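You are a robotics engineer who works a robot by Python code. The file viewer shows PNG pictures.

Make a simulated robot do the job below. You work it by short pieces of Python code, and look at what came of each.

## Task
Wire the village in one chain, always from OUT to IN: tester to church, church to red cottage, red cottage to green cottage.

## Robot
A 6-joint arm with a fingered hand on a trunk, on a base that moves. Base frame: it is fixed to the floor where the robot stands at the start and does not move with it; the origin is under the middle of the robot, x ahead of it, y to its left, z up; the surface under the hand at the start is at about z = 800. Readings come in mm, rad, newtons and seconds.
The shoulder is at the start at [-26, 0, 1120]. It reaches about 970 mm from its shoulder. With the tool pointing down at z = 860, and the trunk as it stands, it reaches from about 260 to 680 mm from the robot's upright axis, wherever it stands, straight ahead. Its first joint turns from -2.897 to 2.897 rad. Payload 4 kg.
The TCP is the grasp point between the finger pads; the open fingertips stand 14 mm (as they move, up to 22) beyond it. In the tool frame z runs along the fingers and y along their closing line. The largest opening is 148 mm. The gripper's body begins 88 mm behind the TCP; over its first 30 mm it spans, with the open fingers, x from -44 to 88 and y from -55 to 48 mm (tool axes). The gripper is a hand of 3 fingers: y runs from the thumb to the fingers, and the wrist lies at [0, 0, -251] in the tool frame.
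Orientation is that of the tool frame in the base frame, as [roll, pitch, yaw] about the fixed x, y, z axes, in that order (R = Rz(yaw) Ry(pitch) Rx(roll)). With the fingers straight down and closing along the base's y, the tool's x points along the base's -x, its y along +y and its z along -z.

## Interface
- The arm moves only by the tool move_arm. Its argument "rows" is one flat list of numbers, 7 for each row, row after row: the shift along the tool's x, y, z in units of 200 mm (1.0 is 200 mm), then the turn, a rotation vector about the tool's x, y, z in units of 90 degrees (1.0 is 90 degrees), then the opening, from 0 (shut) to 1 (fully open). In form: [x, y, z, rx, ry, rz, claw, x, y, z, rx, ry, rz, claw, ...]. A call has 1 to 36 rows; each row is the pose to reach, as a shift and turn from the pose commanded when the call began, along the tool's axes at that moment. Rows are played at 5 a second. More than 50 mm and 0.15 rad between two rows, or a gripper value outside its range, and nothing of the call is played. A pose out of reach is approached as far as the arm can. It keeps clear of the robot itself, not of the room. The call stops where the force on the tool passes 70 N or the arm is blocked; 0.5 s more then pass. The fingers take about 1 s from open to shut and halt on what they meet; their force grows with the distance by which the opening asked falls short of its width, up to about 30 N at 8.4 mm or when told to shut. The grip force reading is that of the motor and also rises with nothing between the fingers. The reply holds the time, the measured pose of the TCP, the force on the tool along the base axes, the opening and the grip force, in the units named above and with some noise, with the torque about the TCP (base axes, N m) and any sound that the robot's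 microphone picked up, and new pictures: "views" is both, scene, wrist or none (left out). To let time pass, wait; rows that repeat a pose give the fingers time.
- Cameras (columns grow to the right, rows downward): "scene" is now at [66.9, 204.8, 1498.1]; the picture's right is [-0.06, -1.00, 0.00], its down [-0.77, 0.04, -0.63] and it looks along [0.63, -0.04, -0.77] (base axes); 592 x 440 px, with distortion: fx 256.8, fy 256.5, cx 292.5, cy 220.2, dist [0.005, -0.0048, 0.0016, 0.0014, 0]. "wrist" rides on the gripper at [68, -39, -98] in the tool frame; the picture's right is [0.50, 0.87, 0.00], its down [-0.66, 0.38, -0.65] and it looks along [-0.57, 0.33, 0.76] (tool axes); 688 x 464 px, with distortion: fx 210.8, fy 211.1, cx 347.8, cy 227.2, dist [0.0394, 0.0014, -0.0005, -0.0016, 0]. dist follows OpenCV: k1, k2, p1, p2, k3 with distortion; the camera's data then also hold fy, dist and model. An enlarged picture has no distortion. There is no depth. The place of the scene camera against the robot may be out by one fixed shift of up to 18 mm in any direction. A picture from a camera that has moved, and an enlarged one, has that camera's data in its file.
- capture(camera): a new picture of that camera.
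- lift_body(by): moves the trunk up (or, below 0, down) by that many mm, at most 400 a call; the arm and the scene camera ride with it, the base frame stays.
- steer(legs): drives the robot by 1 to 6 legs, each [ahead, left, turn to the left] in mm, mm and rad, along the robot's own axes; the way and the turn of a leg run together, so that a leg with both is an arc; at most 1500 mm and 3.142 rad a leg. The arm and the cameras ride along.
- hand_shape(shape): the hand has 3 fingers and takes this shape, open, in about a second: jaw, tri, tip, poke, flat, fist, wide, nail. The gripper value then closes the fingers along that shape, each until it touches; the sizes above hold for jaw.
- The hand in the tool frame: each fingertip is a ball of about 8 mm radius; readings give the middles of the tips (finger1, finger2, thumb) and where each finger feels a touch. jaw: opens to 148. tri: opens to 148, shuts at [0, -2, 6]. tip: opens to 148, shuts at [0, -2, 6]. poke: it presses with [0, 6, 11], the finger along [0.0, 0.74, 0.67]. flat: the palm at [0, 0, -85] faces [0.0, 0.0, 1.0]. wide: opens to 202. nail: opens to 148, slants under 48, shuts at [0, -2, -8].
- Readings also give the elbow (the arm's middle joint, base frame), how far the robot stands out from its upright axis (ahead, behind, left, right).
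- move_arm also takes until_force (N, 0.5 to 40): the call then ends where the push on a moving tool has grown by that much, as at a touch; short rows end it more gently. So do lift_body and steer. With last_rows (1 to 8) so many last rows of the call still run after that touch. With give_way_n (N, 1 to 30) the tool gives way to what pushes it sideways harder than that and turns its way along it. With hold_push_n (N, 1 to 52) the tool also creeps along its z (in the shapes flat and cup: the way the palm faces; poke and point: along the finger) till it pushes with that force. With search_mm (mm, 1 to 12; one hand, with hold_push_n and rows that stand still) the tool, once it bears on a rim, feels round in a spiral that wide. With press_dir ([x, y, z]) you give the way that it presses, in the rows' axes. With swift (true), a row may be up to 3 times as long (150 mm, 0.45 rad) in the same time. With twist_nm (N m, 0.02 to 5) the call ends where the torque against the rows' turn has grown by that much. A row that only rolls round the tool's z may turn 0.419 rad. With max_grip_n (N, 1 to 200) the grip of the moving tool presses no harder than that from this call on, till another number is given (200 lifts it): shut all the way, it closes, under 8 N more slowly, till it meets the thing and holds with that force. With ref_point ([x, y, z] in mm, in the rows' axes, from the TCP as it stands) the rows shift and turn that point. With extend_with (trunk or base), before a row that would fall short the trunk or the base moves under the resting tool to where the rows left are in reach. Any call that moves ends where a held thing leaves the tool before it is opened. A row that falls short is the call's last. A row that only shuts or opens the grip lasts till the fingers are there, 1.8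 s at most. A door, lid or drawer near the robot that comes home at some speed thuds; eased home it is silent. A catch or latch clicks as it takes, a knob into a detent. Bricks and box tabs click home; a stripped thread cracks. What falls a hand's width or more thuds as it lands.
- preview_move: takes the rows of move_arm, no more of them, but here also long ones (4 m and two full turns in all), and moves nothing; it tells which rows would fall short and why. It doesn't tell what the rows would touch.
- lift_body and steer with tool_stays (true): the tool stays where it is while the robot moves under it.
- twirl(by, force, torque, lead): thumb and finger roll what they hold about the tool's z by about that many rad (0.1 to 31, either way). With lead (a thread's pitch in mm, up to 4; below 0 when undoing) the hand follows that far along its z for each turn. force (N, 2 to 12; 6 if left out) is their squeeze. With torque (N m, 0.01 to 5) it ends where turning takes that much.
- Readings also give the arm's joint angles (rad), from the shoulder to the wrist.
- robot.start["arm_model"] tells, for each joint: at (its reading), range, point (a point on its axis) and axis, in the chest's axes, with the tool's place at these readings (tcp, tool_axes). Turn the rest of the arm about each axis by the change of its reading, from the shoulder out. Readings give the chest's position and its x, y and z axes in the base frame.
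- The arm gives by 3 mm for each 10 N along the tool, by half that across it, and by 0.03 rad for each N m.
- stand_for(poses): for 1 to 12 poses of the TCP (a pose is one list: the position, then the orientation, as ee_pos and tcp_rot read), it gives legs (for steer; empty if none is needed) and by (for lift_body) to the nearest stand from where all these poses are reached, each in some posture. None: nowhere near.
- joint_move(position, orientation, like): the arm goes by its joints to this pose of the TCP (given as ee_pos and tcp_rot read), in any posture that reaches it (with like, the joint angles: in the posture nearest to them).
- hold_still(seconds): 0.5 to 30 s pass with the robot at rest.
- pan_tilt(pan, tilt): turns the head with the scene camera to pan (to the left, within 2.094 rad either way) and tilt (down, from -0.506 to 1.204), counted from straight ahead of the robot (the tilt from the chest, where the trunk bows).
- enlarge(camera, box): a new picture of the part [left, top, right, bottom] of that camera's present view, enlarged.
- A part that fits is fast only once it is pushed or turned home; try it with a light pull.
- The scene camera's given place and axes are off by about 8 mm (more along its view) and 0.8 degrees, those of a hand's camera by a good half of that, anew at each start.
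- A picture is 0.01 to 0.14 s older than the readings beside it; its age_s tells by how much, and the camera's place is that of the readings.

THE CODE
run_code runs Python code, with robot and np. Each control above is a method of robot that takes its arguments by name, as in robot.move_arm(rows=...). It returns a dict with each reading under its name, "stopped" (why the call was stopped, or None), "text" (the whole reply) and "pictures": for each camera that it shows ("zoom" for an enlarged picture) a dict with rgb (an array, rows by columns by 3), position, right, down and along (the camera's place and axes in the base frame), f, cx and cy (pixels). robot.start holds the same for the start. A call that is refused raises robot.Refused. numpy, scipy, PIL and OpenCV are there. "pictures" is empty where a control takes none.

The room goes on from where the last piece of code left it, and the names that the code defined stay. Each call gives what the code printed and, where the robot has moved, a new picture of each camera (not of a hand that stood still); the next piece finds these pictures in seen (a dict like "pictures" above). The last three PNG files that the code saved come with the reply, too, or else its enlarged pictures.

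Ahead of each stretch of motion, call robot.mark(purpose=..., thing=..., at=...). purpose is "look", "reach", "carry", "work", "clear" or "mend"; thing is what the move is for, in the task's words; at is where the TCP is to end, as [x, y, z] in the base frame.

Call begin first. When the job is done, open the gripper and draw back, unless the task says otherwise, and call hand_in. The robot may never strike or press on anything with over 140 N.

Request:
begin()

```text
The code runs in /workdir/runs/start0.
t: 0.0
ee_pos: [285.4, -301.2, 1028.0]
tcp_rot: [-3.141, 0.0, 3.141]
force: [-0.3, 0.0, 0.8]
ft_torque: [0.02, 0.0, 0.03]
gripper_width: 148.0
grasp_force: 0.0
shape: jaw
fingertips: [[70.6, 41.7, 6.2], [-70.6, 41.3, 6.0], [0.3, -82.3, 5.8]]
joint angles: [0.808, 0.188, 0.0, 1.974, 0.129, 0.887, -2.456]
elbow: [97.3, -77.7, 1468.8]
trunk travel left (down, up): [-270.0, 47.0]
robot x, y, heading: [-1.3, 0.6, 0.001]
stands out: [369.0, 281.0, 339.0, 391.0]
chest position: [-56.1, -0.3, 1124.6]
chest axes: [[0.9906, 0.0, -0.137], [0.0, 1.0, 0.0], [0.137, 0.0, 0.9906]]
head pan, tilt: [-0.056, 0.885]
at 0 s; pictures: scene, wrist
```

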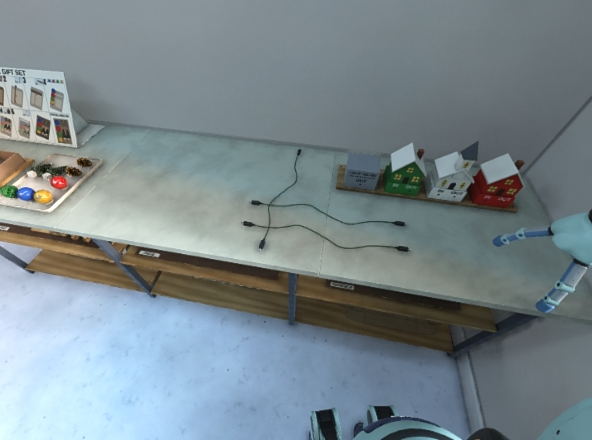

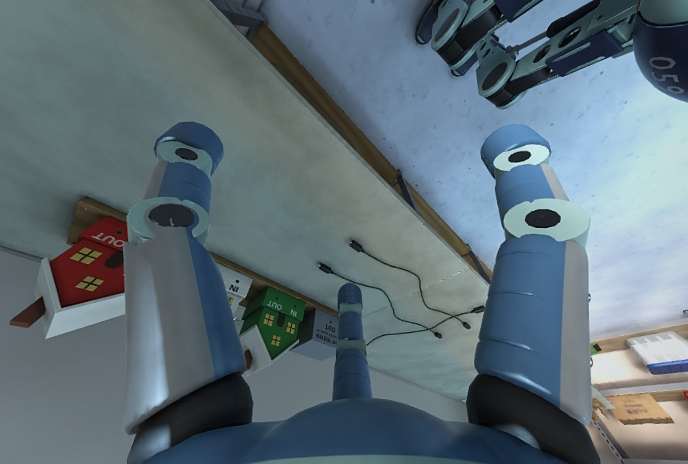

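```python
print(robot.start.keys())
for k,v in robot.start.items():
    if k not in('pictures',): print(k, v)
from PIL import Image
a=robot.enlarge(camera='scene',box=[330,130,430,210])
b=robot.enlarge(camera='scene',box=[420,135,530,220])
c=robot.enlarge(camera='scene',box=[230,140,420,270])
for n,r in zip('abc',(a,b,c)):
    p=r['pictures']['zoom']; print({k:v for k,v in p.items() if k!='rgb'},p['rgb'].shape)
    Image.fromarray(p['rgb']).save(n+'.png')
```

```text
dict_keys(['stopped', 'text', 't', 'ee_pos', 'tcp_rot', 'force', 'ft_torque', 'gripper_width', 'grasp_force', 'shape', 'fingertips', 'joint angles', 'elbow', 'trunk travel left (down, up)', 'robot x, y, heading', 'stands out', 'chest position', 'chest axes', 'head pan, tilt', 'pictures', 'arm_model'])
stopped None
text t: 0.0
ee_pos: [285.4, -301.2, 1028.0]
tcp_rot: [-3.141, 0.0, 3.141]
force: [-0.3, 0.0, 0.8]
ft_torque: [0.02, 0.0, 0.03]
gripper_width: 148.0
grasp_force: 0.0
shape: jaw
fingertips: [[70.6, 41.7, 6.2], [-70.6, 41.3, 6.0], [0.3, -82.3, 5.8]]
joint angles: [0.808, 0.188, 0.0, 1.974, 0.129, 0.887, -2.456]
elbow: [97.3, -77.7, 1468.8]
trunk travel left (down, up): [-270.0, 47.0]
robot x, y, heading: [-1.3, 0.6, 0.001]
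stands out: [369.0, 281.0, 339.0, 391.0]
chest position: [-56.1, -0.3, 1124.6]
chest axes: [[0.9906, 0.0, -0.137], [0.0, 1.0, 0.0], [0.137, 0.0, 0.9906]]
head pan, tilt: [-0.056, 0.885]
t 0.0
ee_pos [285.4, -301.2, 1028.0]
tcp_rot [-3.141, 0.0, 3.141]
force [-0.3, 0.0, 0.8]
ft_torque [0.02, 0.0, 0.03]
gripper_width 148.0
grasp_force 0.0
shape jaw
fingertips [[70.6, 41.7, 6.2], [-70.6, 41.3, 6.0], [0.3, -82.3, 5.8]]
joint angles [0.808, 0.188, 0.0, 1.974, 0.129, 0.887, -2.456]
elbow [97.3, -77.7, 1468.8]
trunk travel left (down, up) [-270.0, 47.0]
robot x, y, heading [-1.3, 0.6, 0.001]
stands out [369.0, 281.0, 339.0, 391.0]
chest position [-56.1, -0.3, 1124.6]
chest axes [[0.9906, 0.0, -0.137], [0.0, 1.0, 0.0], [0.137, 0.0, 0.9906]]
head pan, tilt [-0.056, 0.885]
arm_model {'at': [0.80756, 0.18937, 0.0, 1.97449, 0.12846, 0.88628, -2.45533], 'range': [[-2.86234, 2.86234], [-1.46608, 2.05949], [0.0, 0.0], [0.03491, 2.56563], [-2.86234, 2.86234], [-2.00713, 2.00713], [-3.00197, 3.00197]], 'point': [[30.0, 0.0, -167.5], [30.0, 0.0, 0.0], [44.6, -15.3, 110.3], [104.5, -77.9, 360.6], [182.6, -159.5, 330.3], [317.3, -300.4, 198.9], [326.9, -300.3, 129.6]], 'axis': [[0.0, 0.0, -1.0], [0.7226, 0.6912, 0.0], [0.0, 0.0, 0.0], [0.7226, 0.6912, 0.0], [0.5732, -0.5992, -0.5589], [0.7661, 0.6338, 0.1062], [0.1373, 0.0, -0.9905]], 'slides': [False, False, False, False, False, False, False], 'tcp': [351.7, -300.3, -49.4], 'tool_axes': [[-0.9905, -0.0002, -0.1373], [-0.0002, 1.0, 0.0], [0.1373, 0.0, -0.9905]]}
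{'position': array([  66.9,  204.8, 1498.1]), 'right': array([-0.0556, -0.9985,  0.    ]), 'down': array([-0.7721,  0.043 , -0.634 ]), 'along': array([ 0.633 , -0.0352, -0.7733]), 'f': 1421.5, 'cx': -187.4, 'cy': 500.3, 'age_s': 0.023} (444, 592, 3)
{'position': array([  66.9,  204.8, 1498.1]), 'right': array([-0.0556, -0.9985,  0.    ]), 'down': array([-0.7721,  0.043 , -0.634 ]), 'along': array([ 0.633 , -0.0352, -0.7733]), 'f': 1338.0, 'cx': -651.9, 'cy': 445.6, 'age_s': 0.023} (444, 592, 3)
{'position': array([  66.9,  204.8, 1498.1]), 'right': array([-0.0556, -0.9985,  0.    ]), 'down': array([-0.7721,  0.043 , -0.634 ]), 'along': array([ 0.633 , -0.0352, -0.7733]), 'f': 800.8, 'cx': 195.2, 'cy': 269.7, 'age_s': 0.023} (444, 592, 3)
at 0 s; pictures: a.png, b.png, c.png
```

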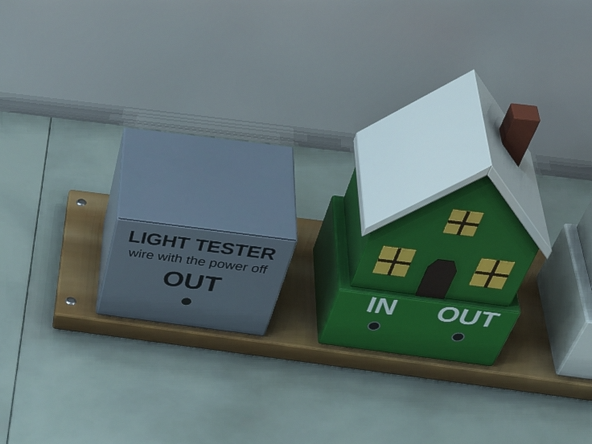

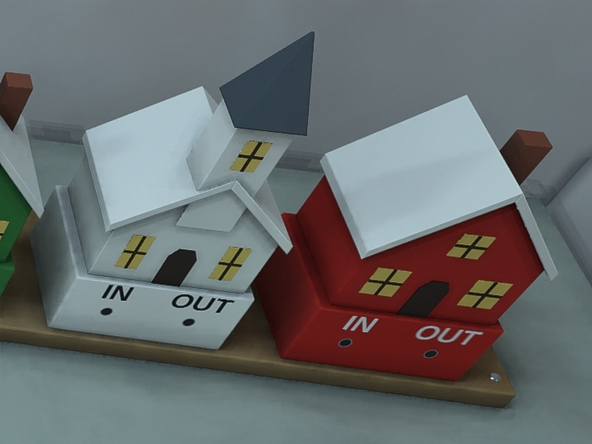

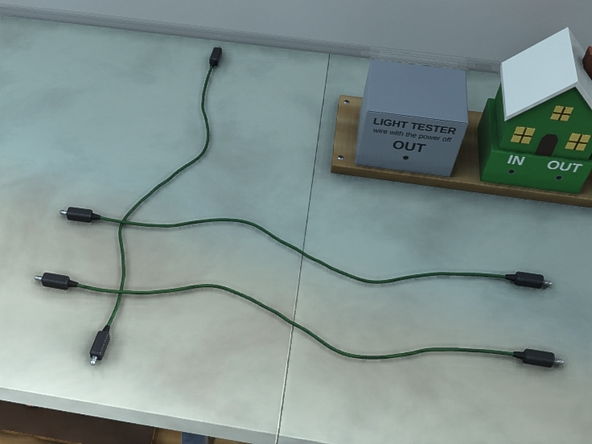

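```python
import numpy as np, cv2
from PIL import Image
def zoom(cam,box,name=None):
    r=robot.enlarge(camera=cam,box=box); p=r['pictures']['zoom']
    if name: Image.fromarray(p['rgb']).save(name+'.png')
    return p
Z={}
Z['l']=zoom('scene',[235,190,305,255],'a')
Z['r']=zoom('scene',[365,205,425,260],'b')
Z['t']=zoom('scene',[270,140,330,190],'c')
for k,p in Z.items(): print(k,{k:v for k,v in p.items() if k!='rgb'},p['rgb'].shape)
print({k:v for k,v in robot.start['pictures']['scene'].items() if k!='rgb'})
print({k:v for k,v in robot.start['pictures']['wrist'].items() if k!='rgb'})
```

```text
l {'position': array([  66.9,  204.8, 1498.1]), 'right': array([-0.0556, -0.9985,  0.    ]), 'down': array([-0.7721,  0.043 , -0.634 ]), 'along': array([ 0.633 , -0.0352, -0.7733]), 'f': 1749.6, 'cx': 449.3, 'cy': 206.5, 'age_s': 0.023} (444, 592, 3)
r {'position': array([  66.9,  204.8, 1498.1]), 'right': array([-0.0556, -0.9985,  0.    ]), 'down': array([-0.7721,  0.043 , -0.634 ]), 'along': array([ 0.633 , -0.0352, -0.7733]), 'f': 2070.8, 'cx': -528.5, 'cy': 123.1, 'age_s': 0.023} (444, 592, 3)
t {'position': array([  66.9,  204.8, 1498.1]), 'right': array([-0.0556, -0.9985,  0.    ]), 'down': array([-0.7721,  0.043 , -0.634 ]), 'along': array([ 0.633 , -0.0352, -0.7733]), 'f': 2274.5, 'cx': 229.7, 'cy': 711.8, 'age_s': 0.023} (444, 592, 3)
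{'position': array([  66.9,  204.8, 1498.1]), 'right': array([-0.0556, -0.9985,  0.    ]), 'down': array([-0.7721,  0.043 , -0.634 ]), 'along': array([ 0.633 , -0.0352, -0.7733]), 'f': 256.8, 'cx': 292.5, 'cy': 220.2, 'fy': 256.5, 'dist': array([ 0.005 , -0.0048,  0.0016,  0.0014,  0.    ]), 'model': 'radial', 'age_s': 0.023}
{'position': array([ 217.8, -340.5, 1125.4]), 'right': array([-4.997e-01,  8.662e-01,  4.000e-04]), 'down': array([0.6555, 0.3779, 0.6538]), 'along': array([ 0.5661,  0.3269, -0.7567]), 'f': 210.8, 'cx': 347.8, 'cy': 227.2, 'fy': 211.1, 'dist': array([ 0.0394,  0.0014, -0.0005, -0.0016,  0.    ]), 'model': 'radial', 'age_s': 0.035}
at 0 s; pictures: a.png, b.png, c.png
```

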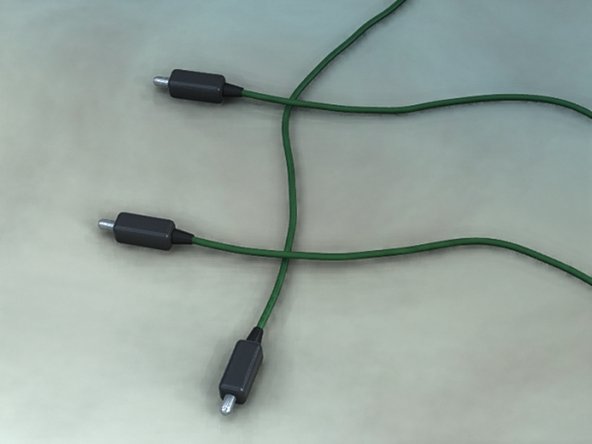

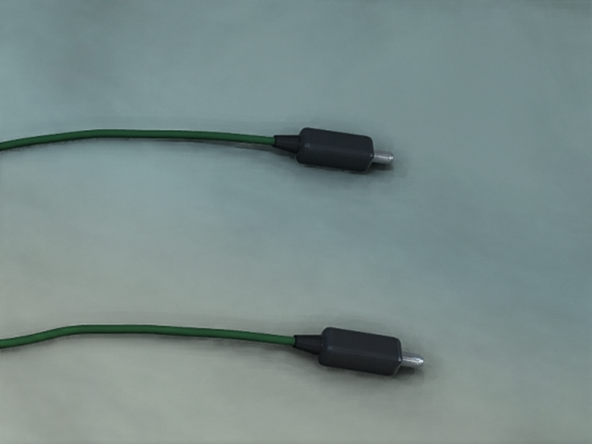

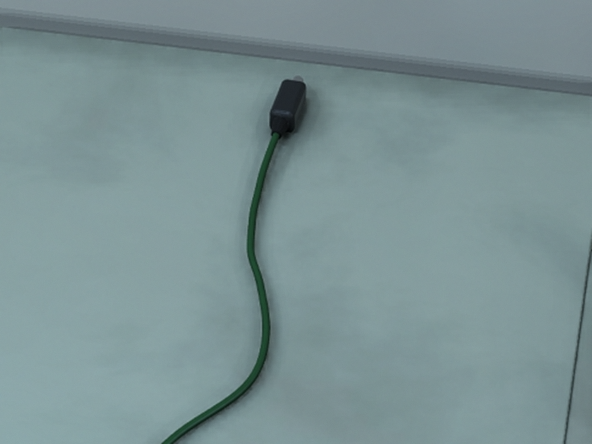

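```python
def ray(p,u,v):
    if 'dist' in p:
        K=np.array([[p['f'],0,p['cx']],[0,p['fy'],p['cy']],[0,0,1.]])
        x,y=cv2.undistortPoints(np.array([[[u,v]]],float),K,np.array(p['dist']))[0,0]
    else:
        x=(u-p['cx'])/p['f']; y=(v-p['cy'])/p.get('fy',p['f'])
    d=x*np.array(p['right'])+y*np.array(p['down'])+np.array(p['along'])
    return np.array(p['position'],float), d/np.linalg.norm(d)
def onz(p,u,v,z):
    o,d=ray(p,u,v); return o+d*(z-o[2])/d[2]
def tri(rs):
    A=np.zeros((3,3));b=np.zeros(3)
    for o,d in rs:
        M=np.eye(3)-np.outer(d,d);A+=M;b+=M@o
    x=np.linalg.solve(A,b)
    return x,[float(np.linalg.norm(np.cross(x-o,d))) for o,d in rs]
def proj(p,X):
    X=np.array(X,float)-p['position']
    c=np.array([X@p['right'],X@p['down'],X@p['along']])
    if 'dist' in p:
        K=np.array([[p['f'],0,p['cx']],[0,p['fy'],p['cy']],[0,0,1.]])
        return cv2.projectPoints(c[None],np.zeros(3),np.zeros(3),K,np.array(p['dist']))[0][0,0]
    return np.array([p['cx']+p['f']*c[0]/c[2],p['cy']+p.get('fy',p['f'])*c[1]/c[2]])
np.set_printoptions(precision=1,suppress=True)
Z['A']=a['pictures']['zoom'];Z['B']=b['pictures']['zoom'];Z['C']=c['pictures']['zoom']
Z['w1']=zoom('wrist',[300,225,390,290],'a')
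Z['w2']=zoom('wrist',[220,265,340,365],'b')
Z['w3']=zoom('wrist',[40,185,160,275],'c')
for n,(k,u,v) in dict(A_l_tip=('l',155,82),A_l_back=('l',224,90),B_l_tip=('l',99,225),B_l_back=('l',172,236),Cn_tip=('l',226,414),Cn_back=('l',250,342),A_r_tip=('r',393,158),A_r_back=('r',299,144),B_r_tip=('r',423,361),B_r_back=('r',322,346),Cf_tip=('t',298,76),Cf_back=('t',280,122)).items():
    print(n,onz(Z[k],u,v,806))
for n,(k,u,v) in dict(b1=('A',54,327),b2=('B',512,406),b0=('A',68,192)).items(): print(n,onz(Z[k],u,v,800))
```

```text
A_l_tip [729.6 328.1 806. ]
A_l_back [721.6 290.5 806. ]
B_l_tip [631.2 351.4 806. ]
B_l_back [622.  314.1 806. ]
Cn_tip [514.3 284.2 806. ]
Cn_back [554.6 273.7 806. ]
A_r_tip [ 592.4 -217.9  806. ]
A_r_back [ 602.1 -180.2  806. ]
B_r_tip [ 491.2 -195.2  806. ]
B_r_back [ 500.4 -157.6  806. ]
Cf_tip [1050.5  115.2  806. ]
Cf_back [1012.6  127.   806. ]
b1 [786.7  -5.8 800. ]
b2 [ 628.9 -632.6  800. ]
b0 [934.8 -41.1 800. ]
at 0 s; pictures: a.png, b.png, c.png
```

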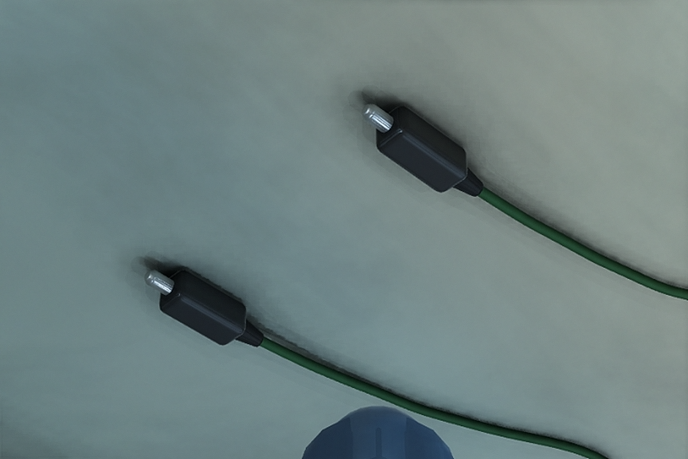

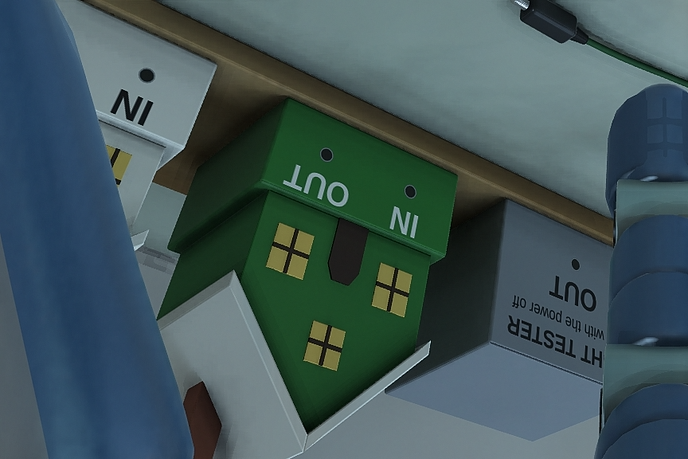

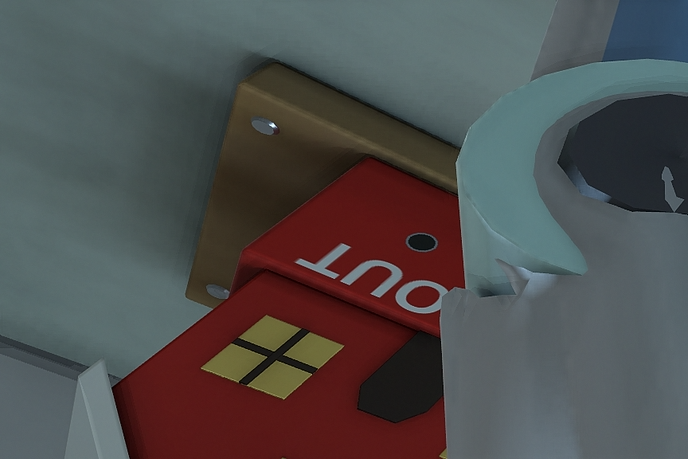

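```python
pairs=dict(
 tOUT=[('A',186.5,301),('w2',575.5,265)],
 gIN=[('A',374,326),('w2',410,191.5)],
 gOUT=[('A',458,337),('w2',326.5,155)],
 cIN=[('B',106.5,311.5),('w2',147,75.5)],
 rOUT=[('B',431,354),('w3',422,242.5)],
 Ar_tip=[('r',393,158),('w1',150,275)],
 Br_tip=[('r',423,361),('w1',367,110)],
 Ar_boot=[('r',275,141),('w1',262,341)],
 Br_boot=[('r',295,341),('w1',481,191)],
 screw=[('B',495,378),('w3',264,126)],
 boardc=[('B',512,406),('w3',277,62)],
)
for n,l in pairs.items():
    print(n,*tri([ray(Z[k],u,v) for k,u,v in l]))
print(robot.start['pictures']['scene']['rgb'].shape)
for u,v in [(0,204),(150,243),(320,277),(480,303),(560,314),(100,123),(300,146),(520,170)]:
    print((u,v),onz(robot.start['pictures']['scene'],u,v,800))
```

```text
tOUT [758.6 -84.4 845.9] [0.5340162024879933, 0.5340162024880631]
gIN [ 728.7 -202.9  844.8] [0.7683607814572462, 0.7683607814571837]
gOUT [ 715.6 -254.8  844.6] [0.8237446006816056, 0.8237446006818296]
cIN [ 691.7 -352.5  843.4] [1.1084074355722027, 1.1084074355723552]
rOUT [ 644.6 -558.   838.9] [1.0794646781777606, 1.079464678177777]
Ar_tip [ 583.  -210.9  815.2] [1.9632329874042802, 1.963232987404407]
Br_tip [ 482.2 -188.   816.6] [2.1262272632047723, 2.1262272632047696]
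Ar_boot [ 594.4 -163.9  816.1] [1.717076815968756, 1.717076815968864]
Br_boot [ 493.9 -141.   817.3] [1.9218853672901939, 1.921885367290315]
screw [ 642.8 -619.2  813.7] [0.539013115081674, 0.5390131150817024]
boardc [ 620.7 -620.5  806.3] [3.1299694385838426, 3.129969438584002]
(440, 592, 3)
(0, 204) [ 780. 1261.  800.]
(150, 243) [568.3 645.2 800. ]
(320, 277) [415.7 103.6 800. ]
(480, 303) [ 313.7 -328.9  800. ]
(560, 314) [ 272.4 -529.2  800. ]
(100, 123) [1338.8 1123.1  800. ]
(300, 146) [1079.  114.  800.]
(520, 170) [ 858.5 -790.3  800. ]
at 0 s; pictures: none, as the robot has not moved
```

```python
Z['hand']=zoom('scene',[472,205,592,320],'a')
Z['feet']=zoom('scene',[280,340,500,440],'b')
Z['wfeet']=zoom('wrist',[400,0,688,190],'c')
S0=robot.start['pictures']['scene'];W0=robot.start['pictures']['wrist']
print(tri([ray(S0,322,410),ray(W0,490,100)]),tri([ray(S0,380,406),ray(W0,420,35)]))
print([m for m in dir(robot) if not m.startswith('_')])
```

```text
(array([121.2,  99.8, 381.1]), [1.8101991429521747, 1.810199142952169]) (array([ 113.8, -148.9,  243.4]), [13.275966171536426, 13.275966171536464])
['Refused', 'start']
at 0 s; pictures: a.png, b.png, c.png
```

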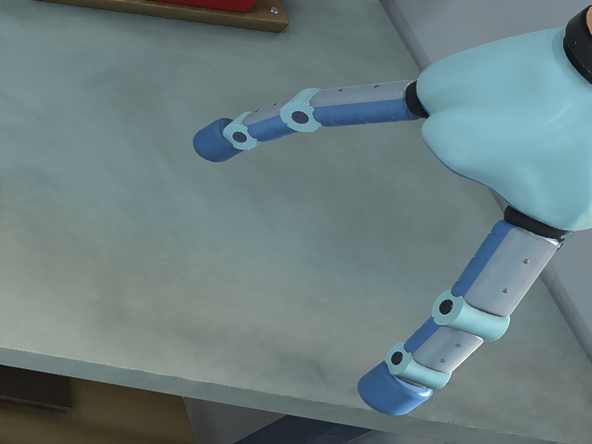

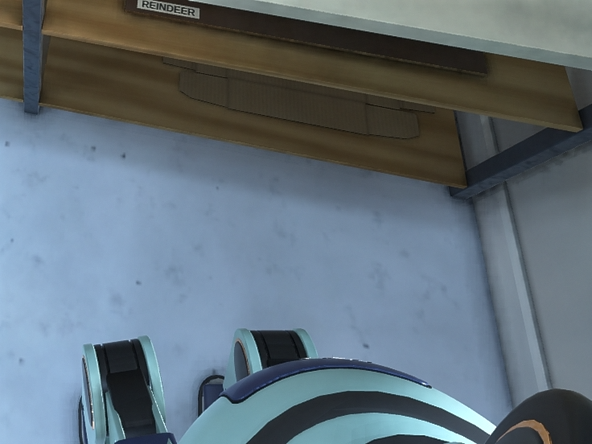

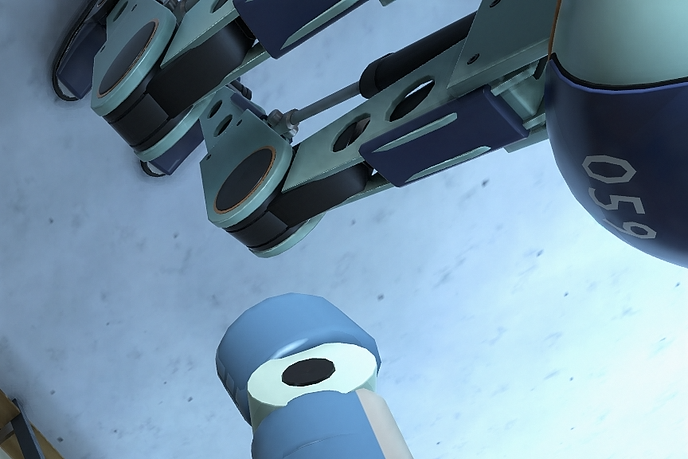

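```python
from scipy.spatial.transform import Rotation as Rot
from scipy.optimize import least_squares
AM=robot.start['arm_model']
q0=np.array(AM['at']);PT=np.array(AM['point']);AX=np.array(AM['axis']);RNG=np.array(AM['range'])
def fk_chest(q):
    R=np.eye(3);t=np.zeros(3);pts=[]
    for i in range(7):
        pts.append(R@PT[i]+t)
        if i==2: continue
        Ri=Rot.from_rotvec(AX[i]/np.linalg.norm(AX[i])*(q[i]-q0[i])).as_matrix()
        t=t+R@(PT[i]-Ri@PT[i]);R=R@Ri
    return R@np.array(AM['tcp'])+t,R@np.array(AM['tool_axes']).T,np.array(pts)
def fk(q,cp,cR):
    p,R,pts=fk_chest(q);return cp+cR@p,cR@R,pts@cR.T+cp
cp0=np.array(robot.start['chest position']);cR0=np.array(robot.start['chest axes']).T
print(fk(q0,cp0,cR0)[:2])
idx=[0,1,3,4,5,6]
def ik(p,R,qi,cp,cR):
    def f(x):
        q=np.zeros(7);q[idx]=x
        pp,RR,_=fk(q,cp,cR)
        return np.r_[(pp-p)/200,Rot.from_matrix(RR@R.T).as_rotvec()]
    s=least_squares(f,np.array(qi)[idx]);q=np.zeros(7);q[idx]=s.x
    return q,np.linalg.norm(s.fun)
U=np.array([0,0,1.])
def toolR(az,th,top='thumb'):
    p=np.array([np.cos(az),np.sin(az),0])
    z=-np.cos(th)*U+np.sin(th)*p;f=np.cos(th)*p+np.sin(th)*U;g=np.cross(z,f)
    a={'thumb':-np.pi/2,'f1':np.pi/6}[top]
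    x=np.cos(a)*f-np.sin(a)*g;y=np.sin(a)*f+np.cos(a)*g
    return np.c_[x,y,z]
azn=np.radians(-13.6);N=np.array([np.cos(azn),np.sin(azn),0]);T=np.array([-N[1],N[0],0])
def B(s,d,z): return s*T+d*N+z*U
def sd(X): return np.array([X@T,X@N,X[2]])
tasks=[('A_l',455,622,820,90),('tOUT',95,735,855,0),('A_r',-40,616,820,-90),('cIN',-181,735,855,0),('B_r',-40,513,820,-90),('cOUT',-235,735,855,0),('B_l',230,540,820,90),('rIN',-337,735,855,0),('Cn',393,455,820,180),('Cf',357,950,820,0),('rOUT',-391,735,855,0),('Cf2',50,480,820,80),('gIN',-27,735,855,0)]
def evalstand(s,d,head,top,sign,th=np.radians(45),dz=0):
    Rb=Rot.from_euler('z',azn+head).as_matrix()
    cp=B(s,d,dz)+Rb@cp0;cR=Rb@cR0
    for n,ss,dd,z,az in tasks:
        R=toolR(azn+np.radians(az),th,top);best=None
        for q5 in(-2,0,2):
            q,e=ik(B(ss,dd,z),R,[0,.5,0,1.6,q5,sign*.8,0],cp,cR)
            q=(q+np.pi)%(2*np.pi)-np.pi
            if q[5]*sign<0: q[5]*=-1;q[4]+=np.pi;q[6]+=np.pi;q=(q+np.pi)%(2*np.pi)-np.pi
            if best is None or e<best[1]-1e-6: best=(q,e)
        print(n,np.round(np.degrees(best[0][idx])),round(best[1],3))
for top in('thumb','f1'):
    print(top);evalstand(0,150,0,top,-1)
poses=[list(B(ss,dd,z))+list(Rot.from_matrix(toolR(azn+np.radians(az),np.radians(45))).as_euler('xyz')) for n,ss,dd,z,az in tasks if n!='Cf']
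print(robot.stand_for(poses=poses)['text'])
```

```text
(array([ 285.5, -300.6, 1027.5]), array([[-1., -0.,  0.],
       [-0.,  1.,  0.],
       [-0.,  0., -1.]]))
thumb
A_l [ -29.   55.   85. -103.  -36. -129.] 0.0
tOUT [-12.  39. 115.  21. -28. 169.] 0.0
A_r [-15.  49.  99. 123. -57. 152.] 0.0
cIN [  22.   41.  109.  -41.  -28. -157.] 0.0
B_r [-19.  43. 119. 116. -51. 168.] 0.0
cOUT [  28.   44.  105.  -53.  -28. -148.] 0.0
B_l [  -7.   43.  118.  -95.  -44. -164.] 0.0
rIN [  37.   49.   92.  -77.  -30. -130.] 0.0
Cn [ -37.   65.   63. -159.  -84. -151.] 0.0
Cf [-28.  88.  12. 141. -34.  50.] 0.104
rOUT [  41.   53.   83.  -89.  -32. -119.] 0.0
Cf2 [  20.   41.  131. -100.  -48. -179.] 0.0
gIN [   3.   38.  117.   -6.  -28. -177.] 0.0
f1
A_l [ -29.   55.   85. -103.  -36.  111.] 0.0
tOUT [-12.  39. 115.  21. -28.  49.] 0.0
A_r [-15.  49.  99. 123. -57.  32.] 0.0
cIN [ 22.  41. 109. -41. -28.  83.] 0.0
B_r [-19.  43. 119. 116. -51.  48.] 0.0
cOUT [ 28.  44. 105. -53. -28.  92.] 0.0
B_l [ -7.  43. 118. -95. -44.  76.] 0.0
rIN [ 37.  49.  92. -77. -30. 110.] 0.0
Cn [ -37.   65.   63. -159.  -84.   89.] 0.0
Cf [-28.  88.  12. 141. -34. -70.] 0.104
rOUT [ 41.  53.  83. -89. -32. 121.] 0.0
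Cf2 [  20.   41.  131. -100.  -48.   61.] 0.0
gIN [  3.  38. 117.  -6. -28.  63.] 0.0
legs: [[150.0, 0.0, 0.0]]
by: -100.0
at 0 s; pictures: scene, wrist
```

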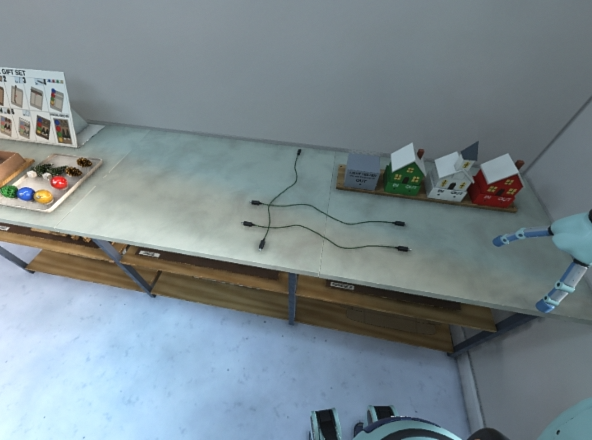

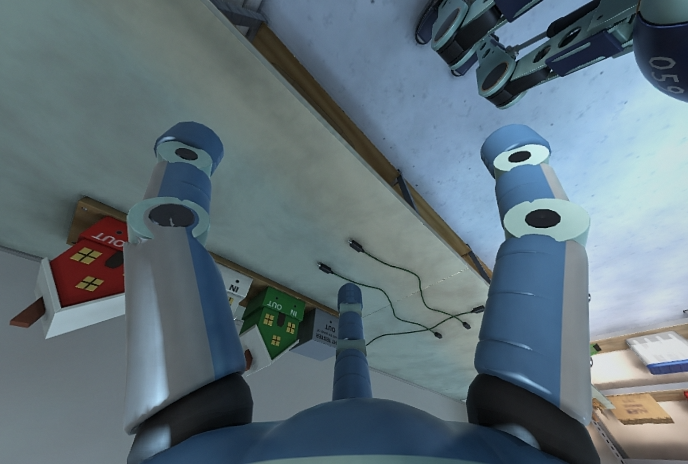

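```python
print('leg foot',sd(onz(S0,292,323,0)),sd(onz(S0,452,354,0)))
evalstand(100,170,0,'f1',-1)
LOG=[]
def show(r):
    LOG.append(r)
    print('stop:',r['stopped'],'| t',r['t'],'pos',r['ee_pos'],'sd',sd(np.array(r['ee_pos'])),'F',r['force'],'w',r['gripper_width'],'g',r['grasp_force'])
    print('  tips',r['fingertips'],'q',np.round(np.degrees(r['joint angles'])))
    known=('t:','ee_pos','tcp_rot','force','gripper_width','grasp_force','shape','fingertips','joint angles','elbow','trunk travel','robot x','stands out','chest','head pan','ft_torque')
    for l in r['text'].split('\n'):
        if not l.startswith(known): print('  >',l)
robot.mark(purpose='reach',thing='the leads on the bench',at=[395,-303,1028])
r=robot.steer(legs=[[189,57,float(azn)]])
print(r['text']);LOG.append(r)
```

```text
leg foot [303.6 482.5   0. ] [-553.4  480.5    0. ]
A_l [-20.  49.  99. -98. -40.  96.] 0.0
tOUT [  1.  37. 121.  -1. -31.  60.] 0.0
A_r [ -4.  46. 107. 112. -50.  35.] 0.0
cIN [ 34.  44. 103. -62. -30.  96.] 0.0
B_r [ -6.  41. 127. 100. -46.  54.] 0.0
cOUT [ 38.  48.  96. -74. -31. 106.] 0.0
B_l [   7.   42.  122. -104.  -47.   71.] 0.0
rIN [ 46.  56.  78. -96. -35. 125.] 0.0
Cn [ -30.   55.   85. -162.  -74.   80.] 0.0
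Cf [-22.  70.  47. 123. -21. -51.] 0.0
rOUT [  49.   62.   65. -106.  -39.  135.] 0.0
Cf2 [  35.   43.  125. -117.  -51.   64.] 0.0
gIN [ 17.  39. 117. -27. -30.  74.] 0.0
t: 1.9
ee_pos: [403.4, -326.9, 1027.4]
tcp_rot: [-3.14, 0.001, 2.897]
force: [-0.1, 0.4, 0.0]
ft_torque: [0.02, 0.01, 0.01]
gripper_width: 148.0
grasp_force: 0.0
shape: jaw
fingertips: [[70.6, 41.7, 6.2], [-70.6, 41.3, 6.0], [0.3, -82.3, 5.8]]
joint angles: [0.808, 0.188, 0.0, 1.974, 0.129, 0.887, -2.456]
elbow: [271.5, -65.9, 1467.0]
trunk travel left (down, up): [-270.0, 46.0]
robot x, y, heading: [197.6, 35.1, -0.243]
stands out: [369.0, 281.0, 339.0, 391.0]
chest position: [144.3, 47.8, 1123.9]
chest axes: [[0.9612, -0.2391, -0.1376], [0.2414, 0.9704, -0.0002], [0.1336, -0.0331, 0.9905]]
head pan, tilt: [-0.056, 0.885]
at 2 s; pictures: scene, wrist
```

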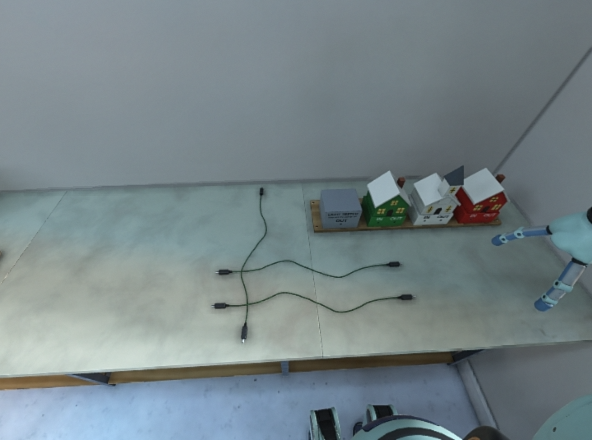

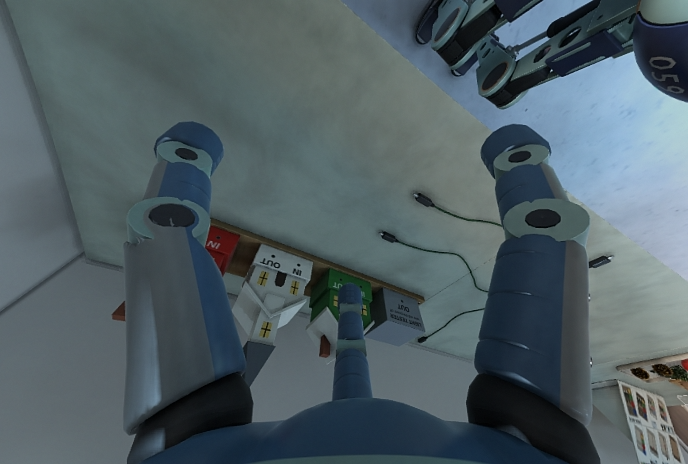

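```python
Z['s2a']=zoom('scene',[305,175,405,250],'a')
Z['s2b']=zoom('scene',[405,160,510,240],'b')
Z['s2l']=zoom('scene',[195,260,285,350],'c')
Z['s2r']=zoom('scene',[360,250,440,310])
Z['s2f']=zoom('scene',[225,170,305,230])
Z['w2a']=zoom('wrist',[200,215,320,295])
Z['w2b']=zoom('wrist',[320,265,435,345])
Z['w2p']=zoom('wrist',[365,180,470,250])
S1=seen['scene'];W1=seen['wrist']
```

```text
at 2 s; pictures: a.png, b.png, c.png
```

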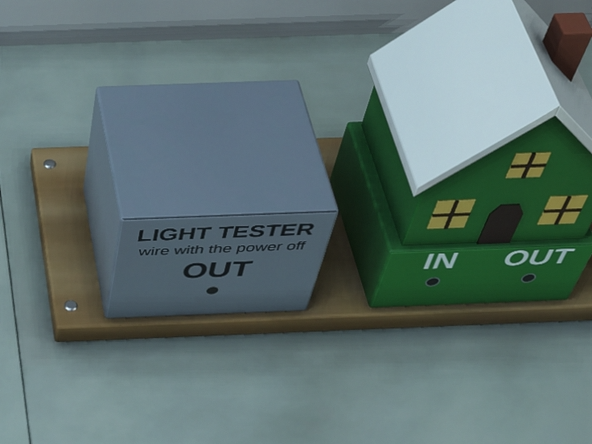

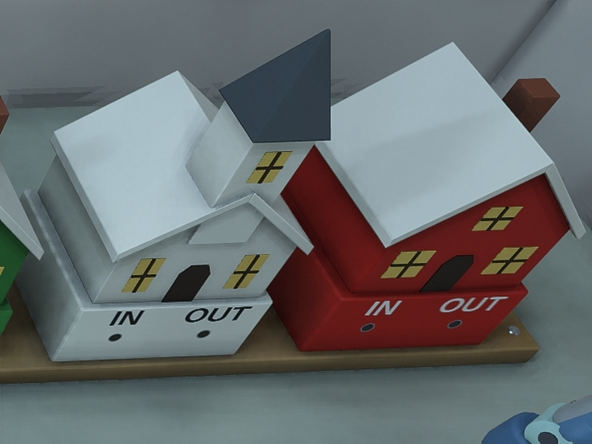

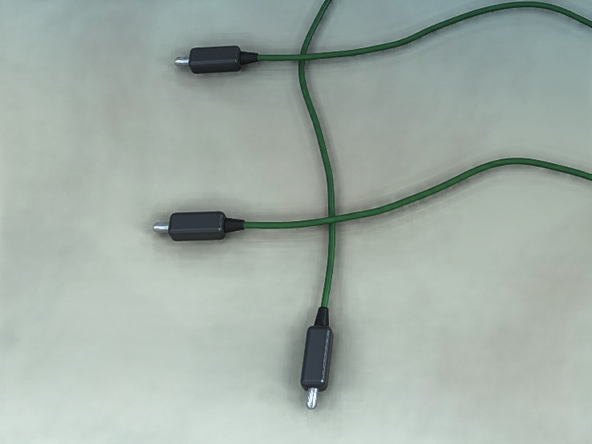

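```python
def save(p,n): Image.fromarray(p['rgb'] if isinstance(p,dict) else p).save(n+'.png')
save(Z['w2a'],'a');save(Z['w2b'],'b');save(Z['w2p'],'c')
```

```text
at 2 s; pictures: a.png, b.png, c.png
```

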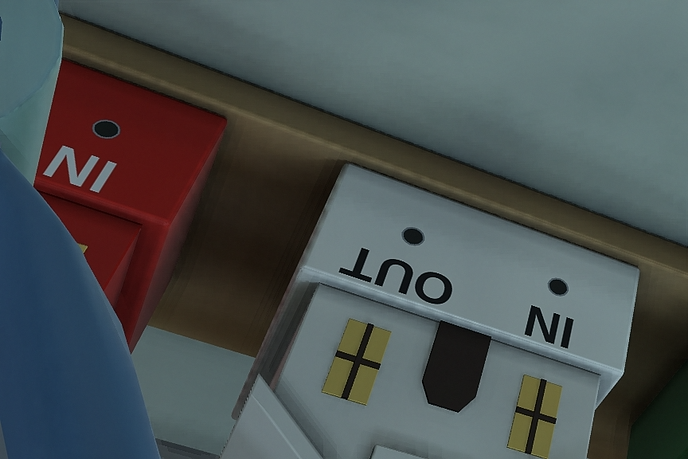

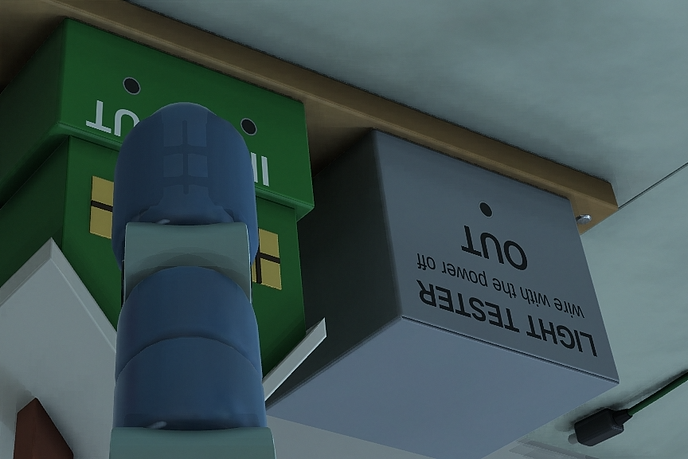

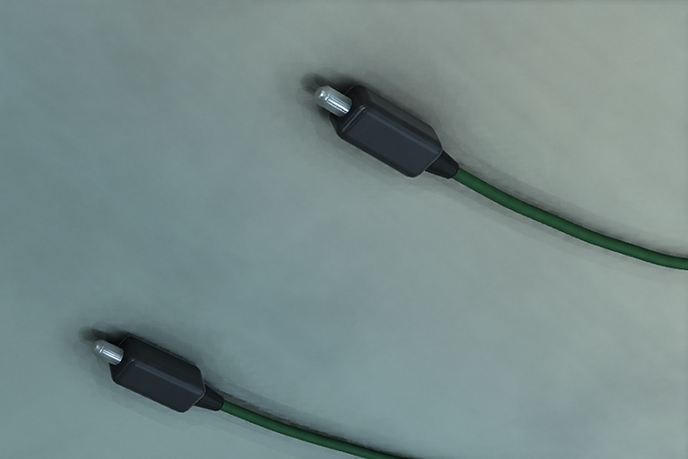

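```python
def blob(p,u,v,rad=14):
    g=p['rgb'].astype(float).max(2) 
    u0,v0=int(round(u)),int(round(v));x0=max(u0-rad,0);y0=max(v0-rad,0)
    w=g[y0:v0+rad+1,x0:u0+rad+1]
    w=cv2.resize(w,None,fx=4,fy=4,interpolation=cv2.INTER_CUBIC)
    cu,cv_=int((u-x0+.5)*4),int((v-y0+.5)*4)
    dark=np.median(w[cv_-4:cv_+5,cu-4:cu+5]);bg=np.median(np.r_[w[0],w[-1],w[:,0],w[:,-1]])
    m=(w<dark+0.45*(bg-dark)).astype(np.uint8)
    n,lab,st,cen=cv2.connectedComponentsWithStats(m);l=lab[cv_,cu]
    if l==0: print('noblob');return u,v
    c=cen[l];res=(x0+(c[0]+.5)/4-.5,y0+(c[1]+.5)/4-.5)
    if np.hypot(res[0]-u,res[1]-v)>rad/3: print('far',u,v,res);return u,v
    return res
OBS=[] # (landmark, picture key, u, v, sigma px)
def ob(n,k,u,v,sig=1.5,refine=0):
    if refine: u,v=blob(Z[k],u,v,refine);sig=0.6
    OBS.append((n,k,u,v,sig))
for n,l in pairs.items():
    if n=='boardc':continue
    for k,u,v in l: ob(n,k,u,v,2.5 if n[1]=='r' else 1.5,(16 if k=='w3' else 10) if n[-2:] in('IN','UT') else 0)
ob('cOUT','B',189,322.5,refine=10);ob('rIN','B',345,343,refine=10)
for n,k,u,v in [('tOUT','s2a',212,290.5),('gIN','s2a',433,282),('gOUT','s2a',528.5,278),('cIN','s2b',115,337.5),('cOUT','s2b',203.5,334),('rIN','s2b',367.5,327),('rOUT','s2b',455,324.5)]: ob(n,k,u,v,refine=10)
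for n,k,u,v in [('rIN','w2a',106,129),('cOUT','w2a',413,236),('cIN','w2a',558,287),('gOUT','w2b',132,86),('gIN','w2b',249,127),('tOUT','w2b',486,209)]: ob(n,k,u,v,refine=15)
ob('screw','s2b',514,330);ob('screwL','s2a',71,306);ob('screwL','A',71,301);ob('screwLb','s2a',50,164);ob('screwLb','A',81,203)
ob('tc1','A',118,218);ob('tc1','s2a',122,218);ob('tc1','w2b',618,381);ob('tc2','A',297,240);ob('tc2','s2a',338,211);ob('tc2','w2b',402,316);ob('tc2','w2',490,341)
ob('Br_tip','w2p',320,94,2.5);ob('Ar_tip','w2p',98,346,2.5);ob('Br_boot','w2p',456,173,2.5);ob('Ar_boot','w2p',221,405,2.5)
ob('Al_tip','l',154,81);ob('Al_tip','s2l',175,62);ob('Al_boot','l',242,92);ob('Al_boot','s2l',258,57)
ob('Bl_tip','l',99,225);ob('Bl_tip','s2l',153,228);ob('Bl_boot','l',193,239);ob('Bl_boot','s2l',244,225)
def iswrist(p): return p['rgb'].shape[1]==688
def corr(p,x):
    q=dict(p);C=np.c_[p['right'],p['down'],p['along']]
    u,_,vt=np.linalg.svd(C);C=u@vt
    q['position']=p['position']+C@x[:3];C=C@Rot.from_rotvec(x[3:6]).as_matrix()
    q['right'],q['down'],q['along']=C.T
    return q
def pkey(p): return tuple(np.round(np.r_[p['position']/4,p['along']*50]))
CAL={'w':np.zeros(6),'s':np.zeros(6)};LM={}
def cal(p): return corr(p,CAL['w' if iswrist(p) else 's'])
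EXTRA=[]
def BA(verbose=True):
    names=sorted({o[0] for o in OBS if sum(1 for q in OBS if q[0]==o[0])>1})
    obs=[o for o in OBS if o[0] in names]
    views=[];vi={}
    for k in sorted({o[1] for o in obs}):
        for j,p in enumerate(views):
            if np.linalg.norm(p['position']-Z[k]['position'])<1.5 and np.linalg.norm(p['along']-Z[k]['along'])<.004: vi[k]=j;break
        else: vi[k]=len(views);views.append(Z[k])
    X0=[LM.get(n) if n in LM else tri([ray(Z[o[1]],o[2],o[3]) for o in obs if o[0]==n])[0] for n in names]
    nv=len(views)
    x0=np.r_[CAL['w'],CAL['s'],np.zeros(6*nv),np.ravel(X0)]
    sw=np.r_[3,3,4,[.006]*3];ss=np.r_[10,10,12,[.012]*3];sv=np.r_[[.4]*3,[.0012]*3]
    def f(x):
        L=dict(zip(names,x[12+6*nv:].reshape(-1,3)));dv=x[12:12+6*nv].reshape(-1,6)
        P={k:corr(Z[k],(x[:6] if iswrist(Z[k]) else x[6:12])+dv[j]) for k,j in vi.items()}
        r=[(proj(P[k],L[n])-(u,v))/s for n,k,u,v,s in obs]
        ex=[np.atleast_1d(e(L,x[:6],x[6:12])) for e in EXTRA]
        return np.r_[np.ravel(r),x[:6]/sw,x[6:12]/ss,(dv/sv).ravel(),np.concatenate(ex) if ex else []]
    s=least_squares(f,x0,loss='soft_l1',f_scale=2,x_scale=np.r_[sw,ss,np.tile(sv,nv),np.ones(3*len(names))*3])
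    CAL['w']=s.x[:6];CAL['s']=s.x[6:12];LM.update(zip(names,s.x[12+6*nv:].reshape(-1,3)))
    sg=np.sqrt(np.diag(np.linalg.inv(s.jac.T@s.jac)))
    print('w',CAL['w'][:3],np.degrees(CAL['w'][3:]).round(2).tolist(),'+-',sg[:3],np.degrees(sg[3:6]).round(2).tolist());print('s',CAL['s'][:3],np.degrees(CAL['s'][3:]).round(2).tolist(),'+-',sg[6:9],'rms',np.sqrt(np.mean(s.fun[:2*len(obs)]**2)))
    rr=s.fun[:2*len(obs)].reshape(-1,2)
    for o,e in zip(obs,rr):
        if np.abs(e).max()>2.5: print('  out',o[:2],e*o[4])
    if verbose:
        for i,n in enumerate(names): print(n,LM[n],'sd',sd(LM[n]),'+-',sg[12+6*nv+3*i:][:3])
SOCK=['tOUT','gIN','gOUT','cIN','cOUT','rIN','rOUT']
EXTRA.append(lambda L,w,s:np.array([L[n][2]-L['gIN'][2] for n in SOCK if n!='gIN'])/0.5)
EXTRA.append(lambda L,w,s:np.array([L[n][2]-L['Ar_tip'][2] for n in ['Br_tip','Al_tip','Bl_tip','Ar_boot','Br_boot','Al_boot','Bl_boot']])/0.7)
BA()
```

```text
w [-3.9  1.2  1.1] [0.25, 0.28, -0.19] +- [3.2 2.7 3.5] [0.2, 0.24, 0.23]
s [-14.6   6.7  -0.4] [0.23, 0.49, 0.03] +- [7.8 5.  6. ] rms 0.24600391414175518
Al_boot [714.9 287.5 807.9] sd [447.5 627.3 807.9] +- [6.6 8.6 5. ]
Al_tip [726.1 335.2 807.8] sd [496.5 626.9 807.8] +- [6.8 9.  5. ]
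Ar_boot [ 599.8 -161.6  808. ] sd [-16. 621. 808.] +- [4.5 4.9 5. ]
Ar_tip [ 587.4 -209.1  807.9] sd [-65.1 620.1 807.9] +- [4.3 4.6 5. ]
Bl_boot [614.8 310.8 807.9] sd [446.6 524.5 807.9] +- [6.1 8.6 5. ]
Bl_tip [627.4 358.4 807.8] sd [495.9 525.6 807.8] +- [6.3 9.1 5. ]
Br_boot [ 498.8 -137.9  808. ] sd [-16.7 517.2 808. ] +- [3.9 4.9 5. ]
Br_tip [ 486.7 -186.   807.8] sd [-66.3 516.8 807.8] +- [3.7 4.6 5. ]
cIN [ 695.5 -352.2  838.3] sd [-178.7  758.9  838.3] +- [4.8 3.9 4.9]
cOUT [ 682.1 -404.8  838.3] sd [-233.   758.2  838.3] +- [4.7 3.7 4.9]
gIN [ 734.  -200.9  838.4] sd [-22.7 760.7 838.4] +- [5.3 4.9 4.9]
gOUT [ 720.6 -253.6  838.4] sd [-77.1 760.  838.4] +- [5.1 4.5 4.9]
rIN [ 657.  -503.3  838.3] sd [-334.7  756.9  838.3] +- [4.5 3.5 5. ]
rOUT [ 643.6 -555.8  838.3] sd [-388.9  756.2  838.3] +- [4.4 3.3 4.9]
screw [ 639.5 -614.7  815.9] sd [-447.1  766.1  815.9] +- [4.6 3.6 5.2]
screwL [792.9 -10.2 816.2] sd [176.5 773.1 816.2] +- [7.4 6.5 7.1]
screwLb [901.2 -37.7 814.9] sd [175.2 884.8 814.9] +- [9.1 6.7 7.8]
tOUT [764.7 -80.8 838.4] sd [101.2 762.2 838.4] +- [5.7 5.7 4.9]
tc1 [779.7 -26.4 899.8] sd [157.7 764.  899.8] +- [5.9 6.2 4.7]
tc2 [ 750.5 -136.3  900.4] sd [ 44.  761.5 900.4] +- [5.5 5.3 4.6]
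at 2 s; pictures: none, as the robot has not moved
```

```python
azn=np.radians(-14.3);N=np.array([np.cos(azn),np.sin(azn),0]);T=np.array([-N[1],N[0],0])
for n in SOCK+['Al_tip','Al_boot']: print(n,sd(LM[n]))
TH=np.radians(45)
def state(r=None):
    r=r or LOG[-1]
    return np.array(r['ee_pos']),Rot.from_euler('xyz',r['tcp_rot']).as_matrix(),np.array(r['joint angles']),np.array(r['chest position']),np.array(r['chest axes']).T
p,R,q,cp,cR=state()
dA=LM['Al_tip']-LM['Al_boot'];azA=np.arctan2(dA[1],dA[0]);dA[2]=0;dA/=np.linalg.norm(dA)
Rg=toolR(azA,TH,'f1')
pinch=LM['Al_tip']-32*dA
pre=pinch+8*U-140*Rg[:,2]
qg,e=ik(pre,Rg,np.radians([-15,40,0,105,-98,-40,96]),cp,cR);print(np.degrees(qg),e,sd(pre))
for t in np.linspace(0,1,11):
    pp,RR,pts=fk(q+(qg-q)*t,cp,cR);print(round(t,1),sd(pp),sd(RR[:,2]*10),sd(pts[5]))
```

```text
tOUT [110.5 760.9 838.4]
gIN [-13.4 760.9 838.4]
gOUT [-67.8 760.9 838.4]
cIN [-169.4  761.   838.3]
cOUT [-223.8  761.   838.3]
rIN [-325.4  760.9  838.3]
rOUT [-379.7  760.9  838.3]
Al_tip [504.1 620.8 807.8]
Al_boot [455.1 621.7 807.9]
[ -13.3   34.1    0.   108.4 -109.   -44.9  102.7] 2.2015872886989515e-15 [373.2 623.4 914.8]
0.0 [-216.5  471.4 1027.4] [ -0.   0. -10.] [-216.4  471.2 1278.1]
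0.1 [-236.7  507.  1012.1] [-1.8  0.1 -9.8] [-190.7  505.4 1258.5]
0.2 [-241.7  560.4 1003. ] [-3.2  0.9 -9.4] [-160.4  536.8 1239. ]
0.3 [-223.5  625.5  996.8] [-3.9  2.4 -8.9] [-125.6  564.9 1219.4]
0.4 [-177.5  692.5  990.6] [-3.6  4.1 -8.4] [ -86.9  589.  1200.1]
0.5 [-103.7  749.6  982.4] [-2.4  5.6 -7.9] [ -44.7  608.6 1181. ]
0.6 [ -7.4 785.4 971.3] [-0.3  6.5 -7.6] [   0.4  623.3 1162.3]
0.7 [101.4 791.4 957.5] [ 2.1  6.3 -7.4] [  47.7  632.7 1144. ]
0.8 [209.7 763.9 942.2] [ 4.5  5.1 -7.3] [  96.5  636.6 1126.2]
0.9 [304.  705.2 927.3] [ 6.3  2.8 -7.2] [ 146.2  634.6 1108.9]
1.0 [373.2 623.4 914.8] [ 7.1 -0.1 -7.1] [ 196.   626.8 1092.2]
at 2 s; pictures: none, as the robot has not moved
```

```python
qv=np.radians([-3,17,0,126,-100,-25,97])
for t in np.linspace(0,1,11):
    pp,RR,pts=fk(q+(qv-q)*t,cp,cR);print(round(t,1),sd(pp),sd(RR[:,2]*10),sd(pts[5]))
print('ridge',sd(tri([ray(cal(Z['A']),490,165),ray(cal(Z['s2a']),556,105)])[0]),'spire',sd(tri([ray(cal(Z['B']),314,31),ray(cal(Z['s2b']),329,29)])[0]),'church gable',sd(tri([ray(cal(Z['B']),235,181),ray(cal(Z['s2b']),254,194)])[0]),'eave',sd(tri([ray(cal(Z['B']),106,231),ray(cal(Z['s2b']),115,262)])[0]))
```

```text
0.0 [-216.5  471.4 1027.4] [ -0.   0. -10.] [-216.4  471.2 1278.1]
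0.1 [-228.6  488.2 1016. ] [-1.6 -0.2 -9.9] [-189.4  492.8 1263.6]
0.2 [-233.2  517.9 1009.8] [-2.9  0.3 -9.6] [-160.5  511.7 1249.6]
0.3 [-225.2  558.  1006.3] [-3.8  1.2 -9.2] [-129.8  527.6 1236.1]
0.4 [-200.5  603.5 1003.5] [-4.1  2.5 -8.8] [ -97.7  540.5 1223.3]
0.5 [-157.3  647.8  999.6] [-3.7  3.9 -8.4] [ -64.6  550.3 1211.1]
0.6 [-96.7 683.7 993.7] [-2.6  5.1 -8.2] [ -30.8  556.8 1199.5]
0.7 [-22.2 704.5 985.3] [-1.   5.8 -8.1] [   3.4  560.1 1188.6]
0.8 [ 59.9 705.  975.1] [ 0.9  5.8 -8.1] [  37.5  560.1 1178.4]
0.9 [141.9 682.9 963.9] [ 2.8  5.  -8.2] [  71.4  556.9 1168.8]
1.0 [215.5 638.7 953.1] [ 4.4  3.5 -8.2] [ 104.5  550.6 1159.9]
ridge [-43.  768.2 967.5] spire [-200.9  785.4 1048.8] church gable [-199.   764.4  954.6] eave [-142.5  763.2  904.6]
at 2 s; pictures: none, as the robot has not moved
```

```python
TIPS=np.array(robot.start['fingertips'])
qv=np.radians([-6,12,0,135,-105,-24,100])
for t in np.linspace(0,1,11):
    pp,RR,pts=fk(q+(qv-q)*t,cp,cR);tp=np.array([sd(pp+RR@x) for x in TIPS]);print(round(t,1),sd(pp),sd(RR[:,2]*10),sd(pts[5]),'max d',tp[:,1].max().round(),'min z',tp[:,2].min().round())
pv,Rv,_=fk(qv,cp,cR)
```

```text
0.0 [-216.5  471.4 1027.4] [ -0.   0. -10.] [-216.4  471.2 1278.1] max d 542.0 min z 1021.0
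0.1 [-223.7  483.8 1015.1] [-1.6 -0.3 -9.9] [-185.   490.8 1262.7] max d 561.0 min z 1002.0
0.2 [-224.2  509.1 1008.1] [-2.9  0.1 -9.6] [-151.8  506.8 1248.1] max d 590.0 min z 983.0
0.3 [-212.2  544.6 1003.6] [-3.8  1.  -9.2] [-117.5  519.  1234.3] max d 627.0 min z 967.0
0.4 [-183.7  585.2  999.5] [-4.   2.3 -8.8] [ -82.3  527.3 1221.3] max d 665.0 min z 956.0
0.5 [-137.   623.5  994. ] [-3.6  3.7 -8.6] [ -46.9  531.9 1209.3] max d 698.0 min z 952.0
0.6 [-73.3 651.8 986.4] [-2.5  4.8 -8.4] [ -11.6  532.6 1198.1] max d 721.0 min z 954.0
0.7 [  2.8 663.1 976.6] [-0.8  5.3 -8.4] [  23.1  529.6 1187.8] max d 728.0 min z 940.0
0.8 [ 84.2 652.5 965.5] [ 1.1  5.2 -8.5] [  56.7  523.  1178.4] max d 717.0 min z 919.0
0.9 [162.3 618.1 954.5] [ 2.9  4.2 -8.6] [  88.9  513.1 1169.9] max d 683.0 min z 908.0
1.0 [228.1 561.8 945.1] [ 4.3  2.5 -8.7] [ 119.2  500.  1162.2] max d 624.0 min z 911.0
at 2 s; pictures: none, as the robot has not moved
```

```python
robot.mark(purpose='reach',thing='first lead, plug for the tester OUT',at=[float(x) for x in pinch+8*U])
r=robot.joint_move(position=pv.tolist(),orientation=Rot.from_matrix(Rv).as_euler('xyz').tolist(),like=qv.tolist());show(r)
```

```text
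stop: None | t 6.6 pos [601.4, 81.7, 945.2] sd [227.7 562.6 945.2] F [0.8, -0.3, 0.5] w 148.0 g 0.0
  tips [[70.6, 41.7, 6.2], [-70.6, 41.3, 6.0], [0.3, -82.3, 5.8]] q [  -6.   12.    0.  135. -105.  -24.  100.]
at 7 s; pictures: scene, wrist
```

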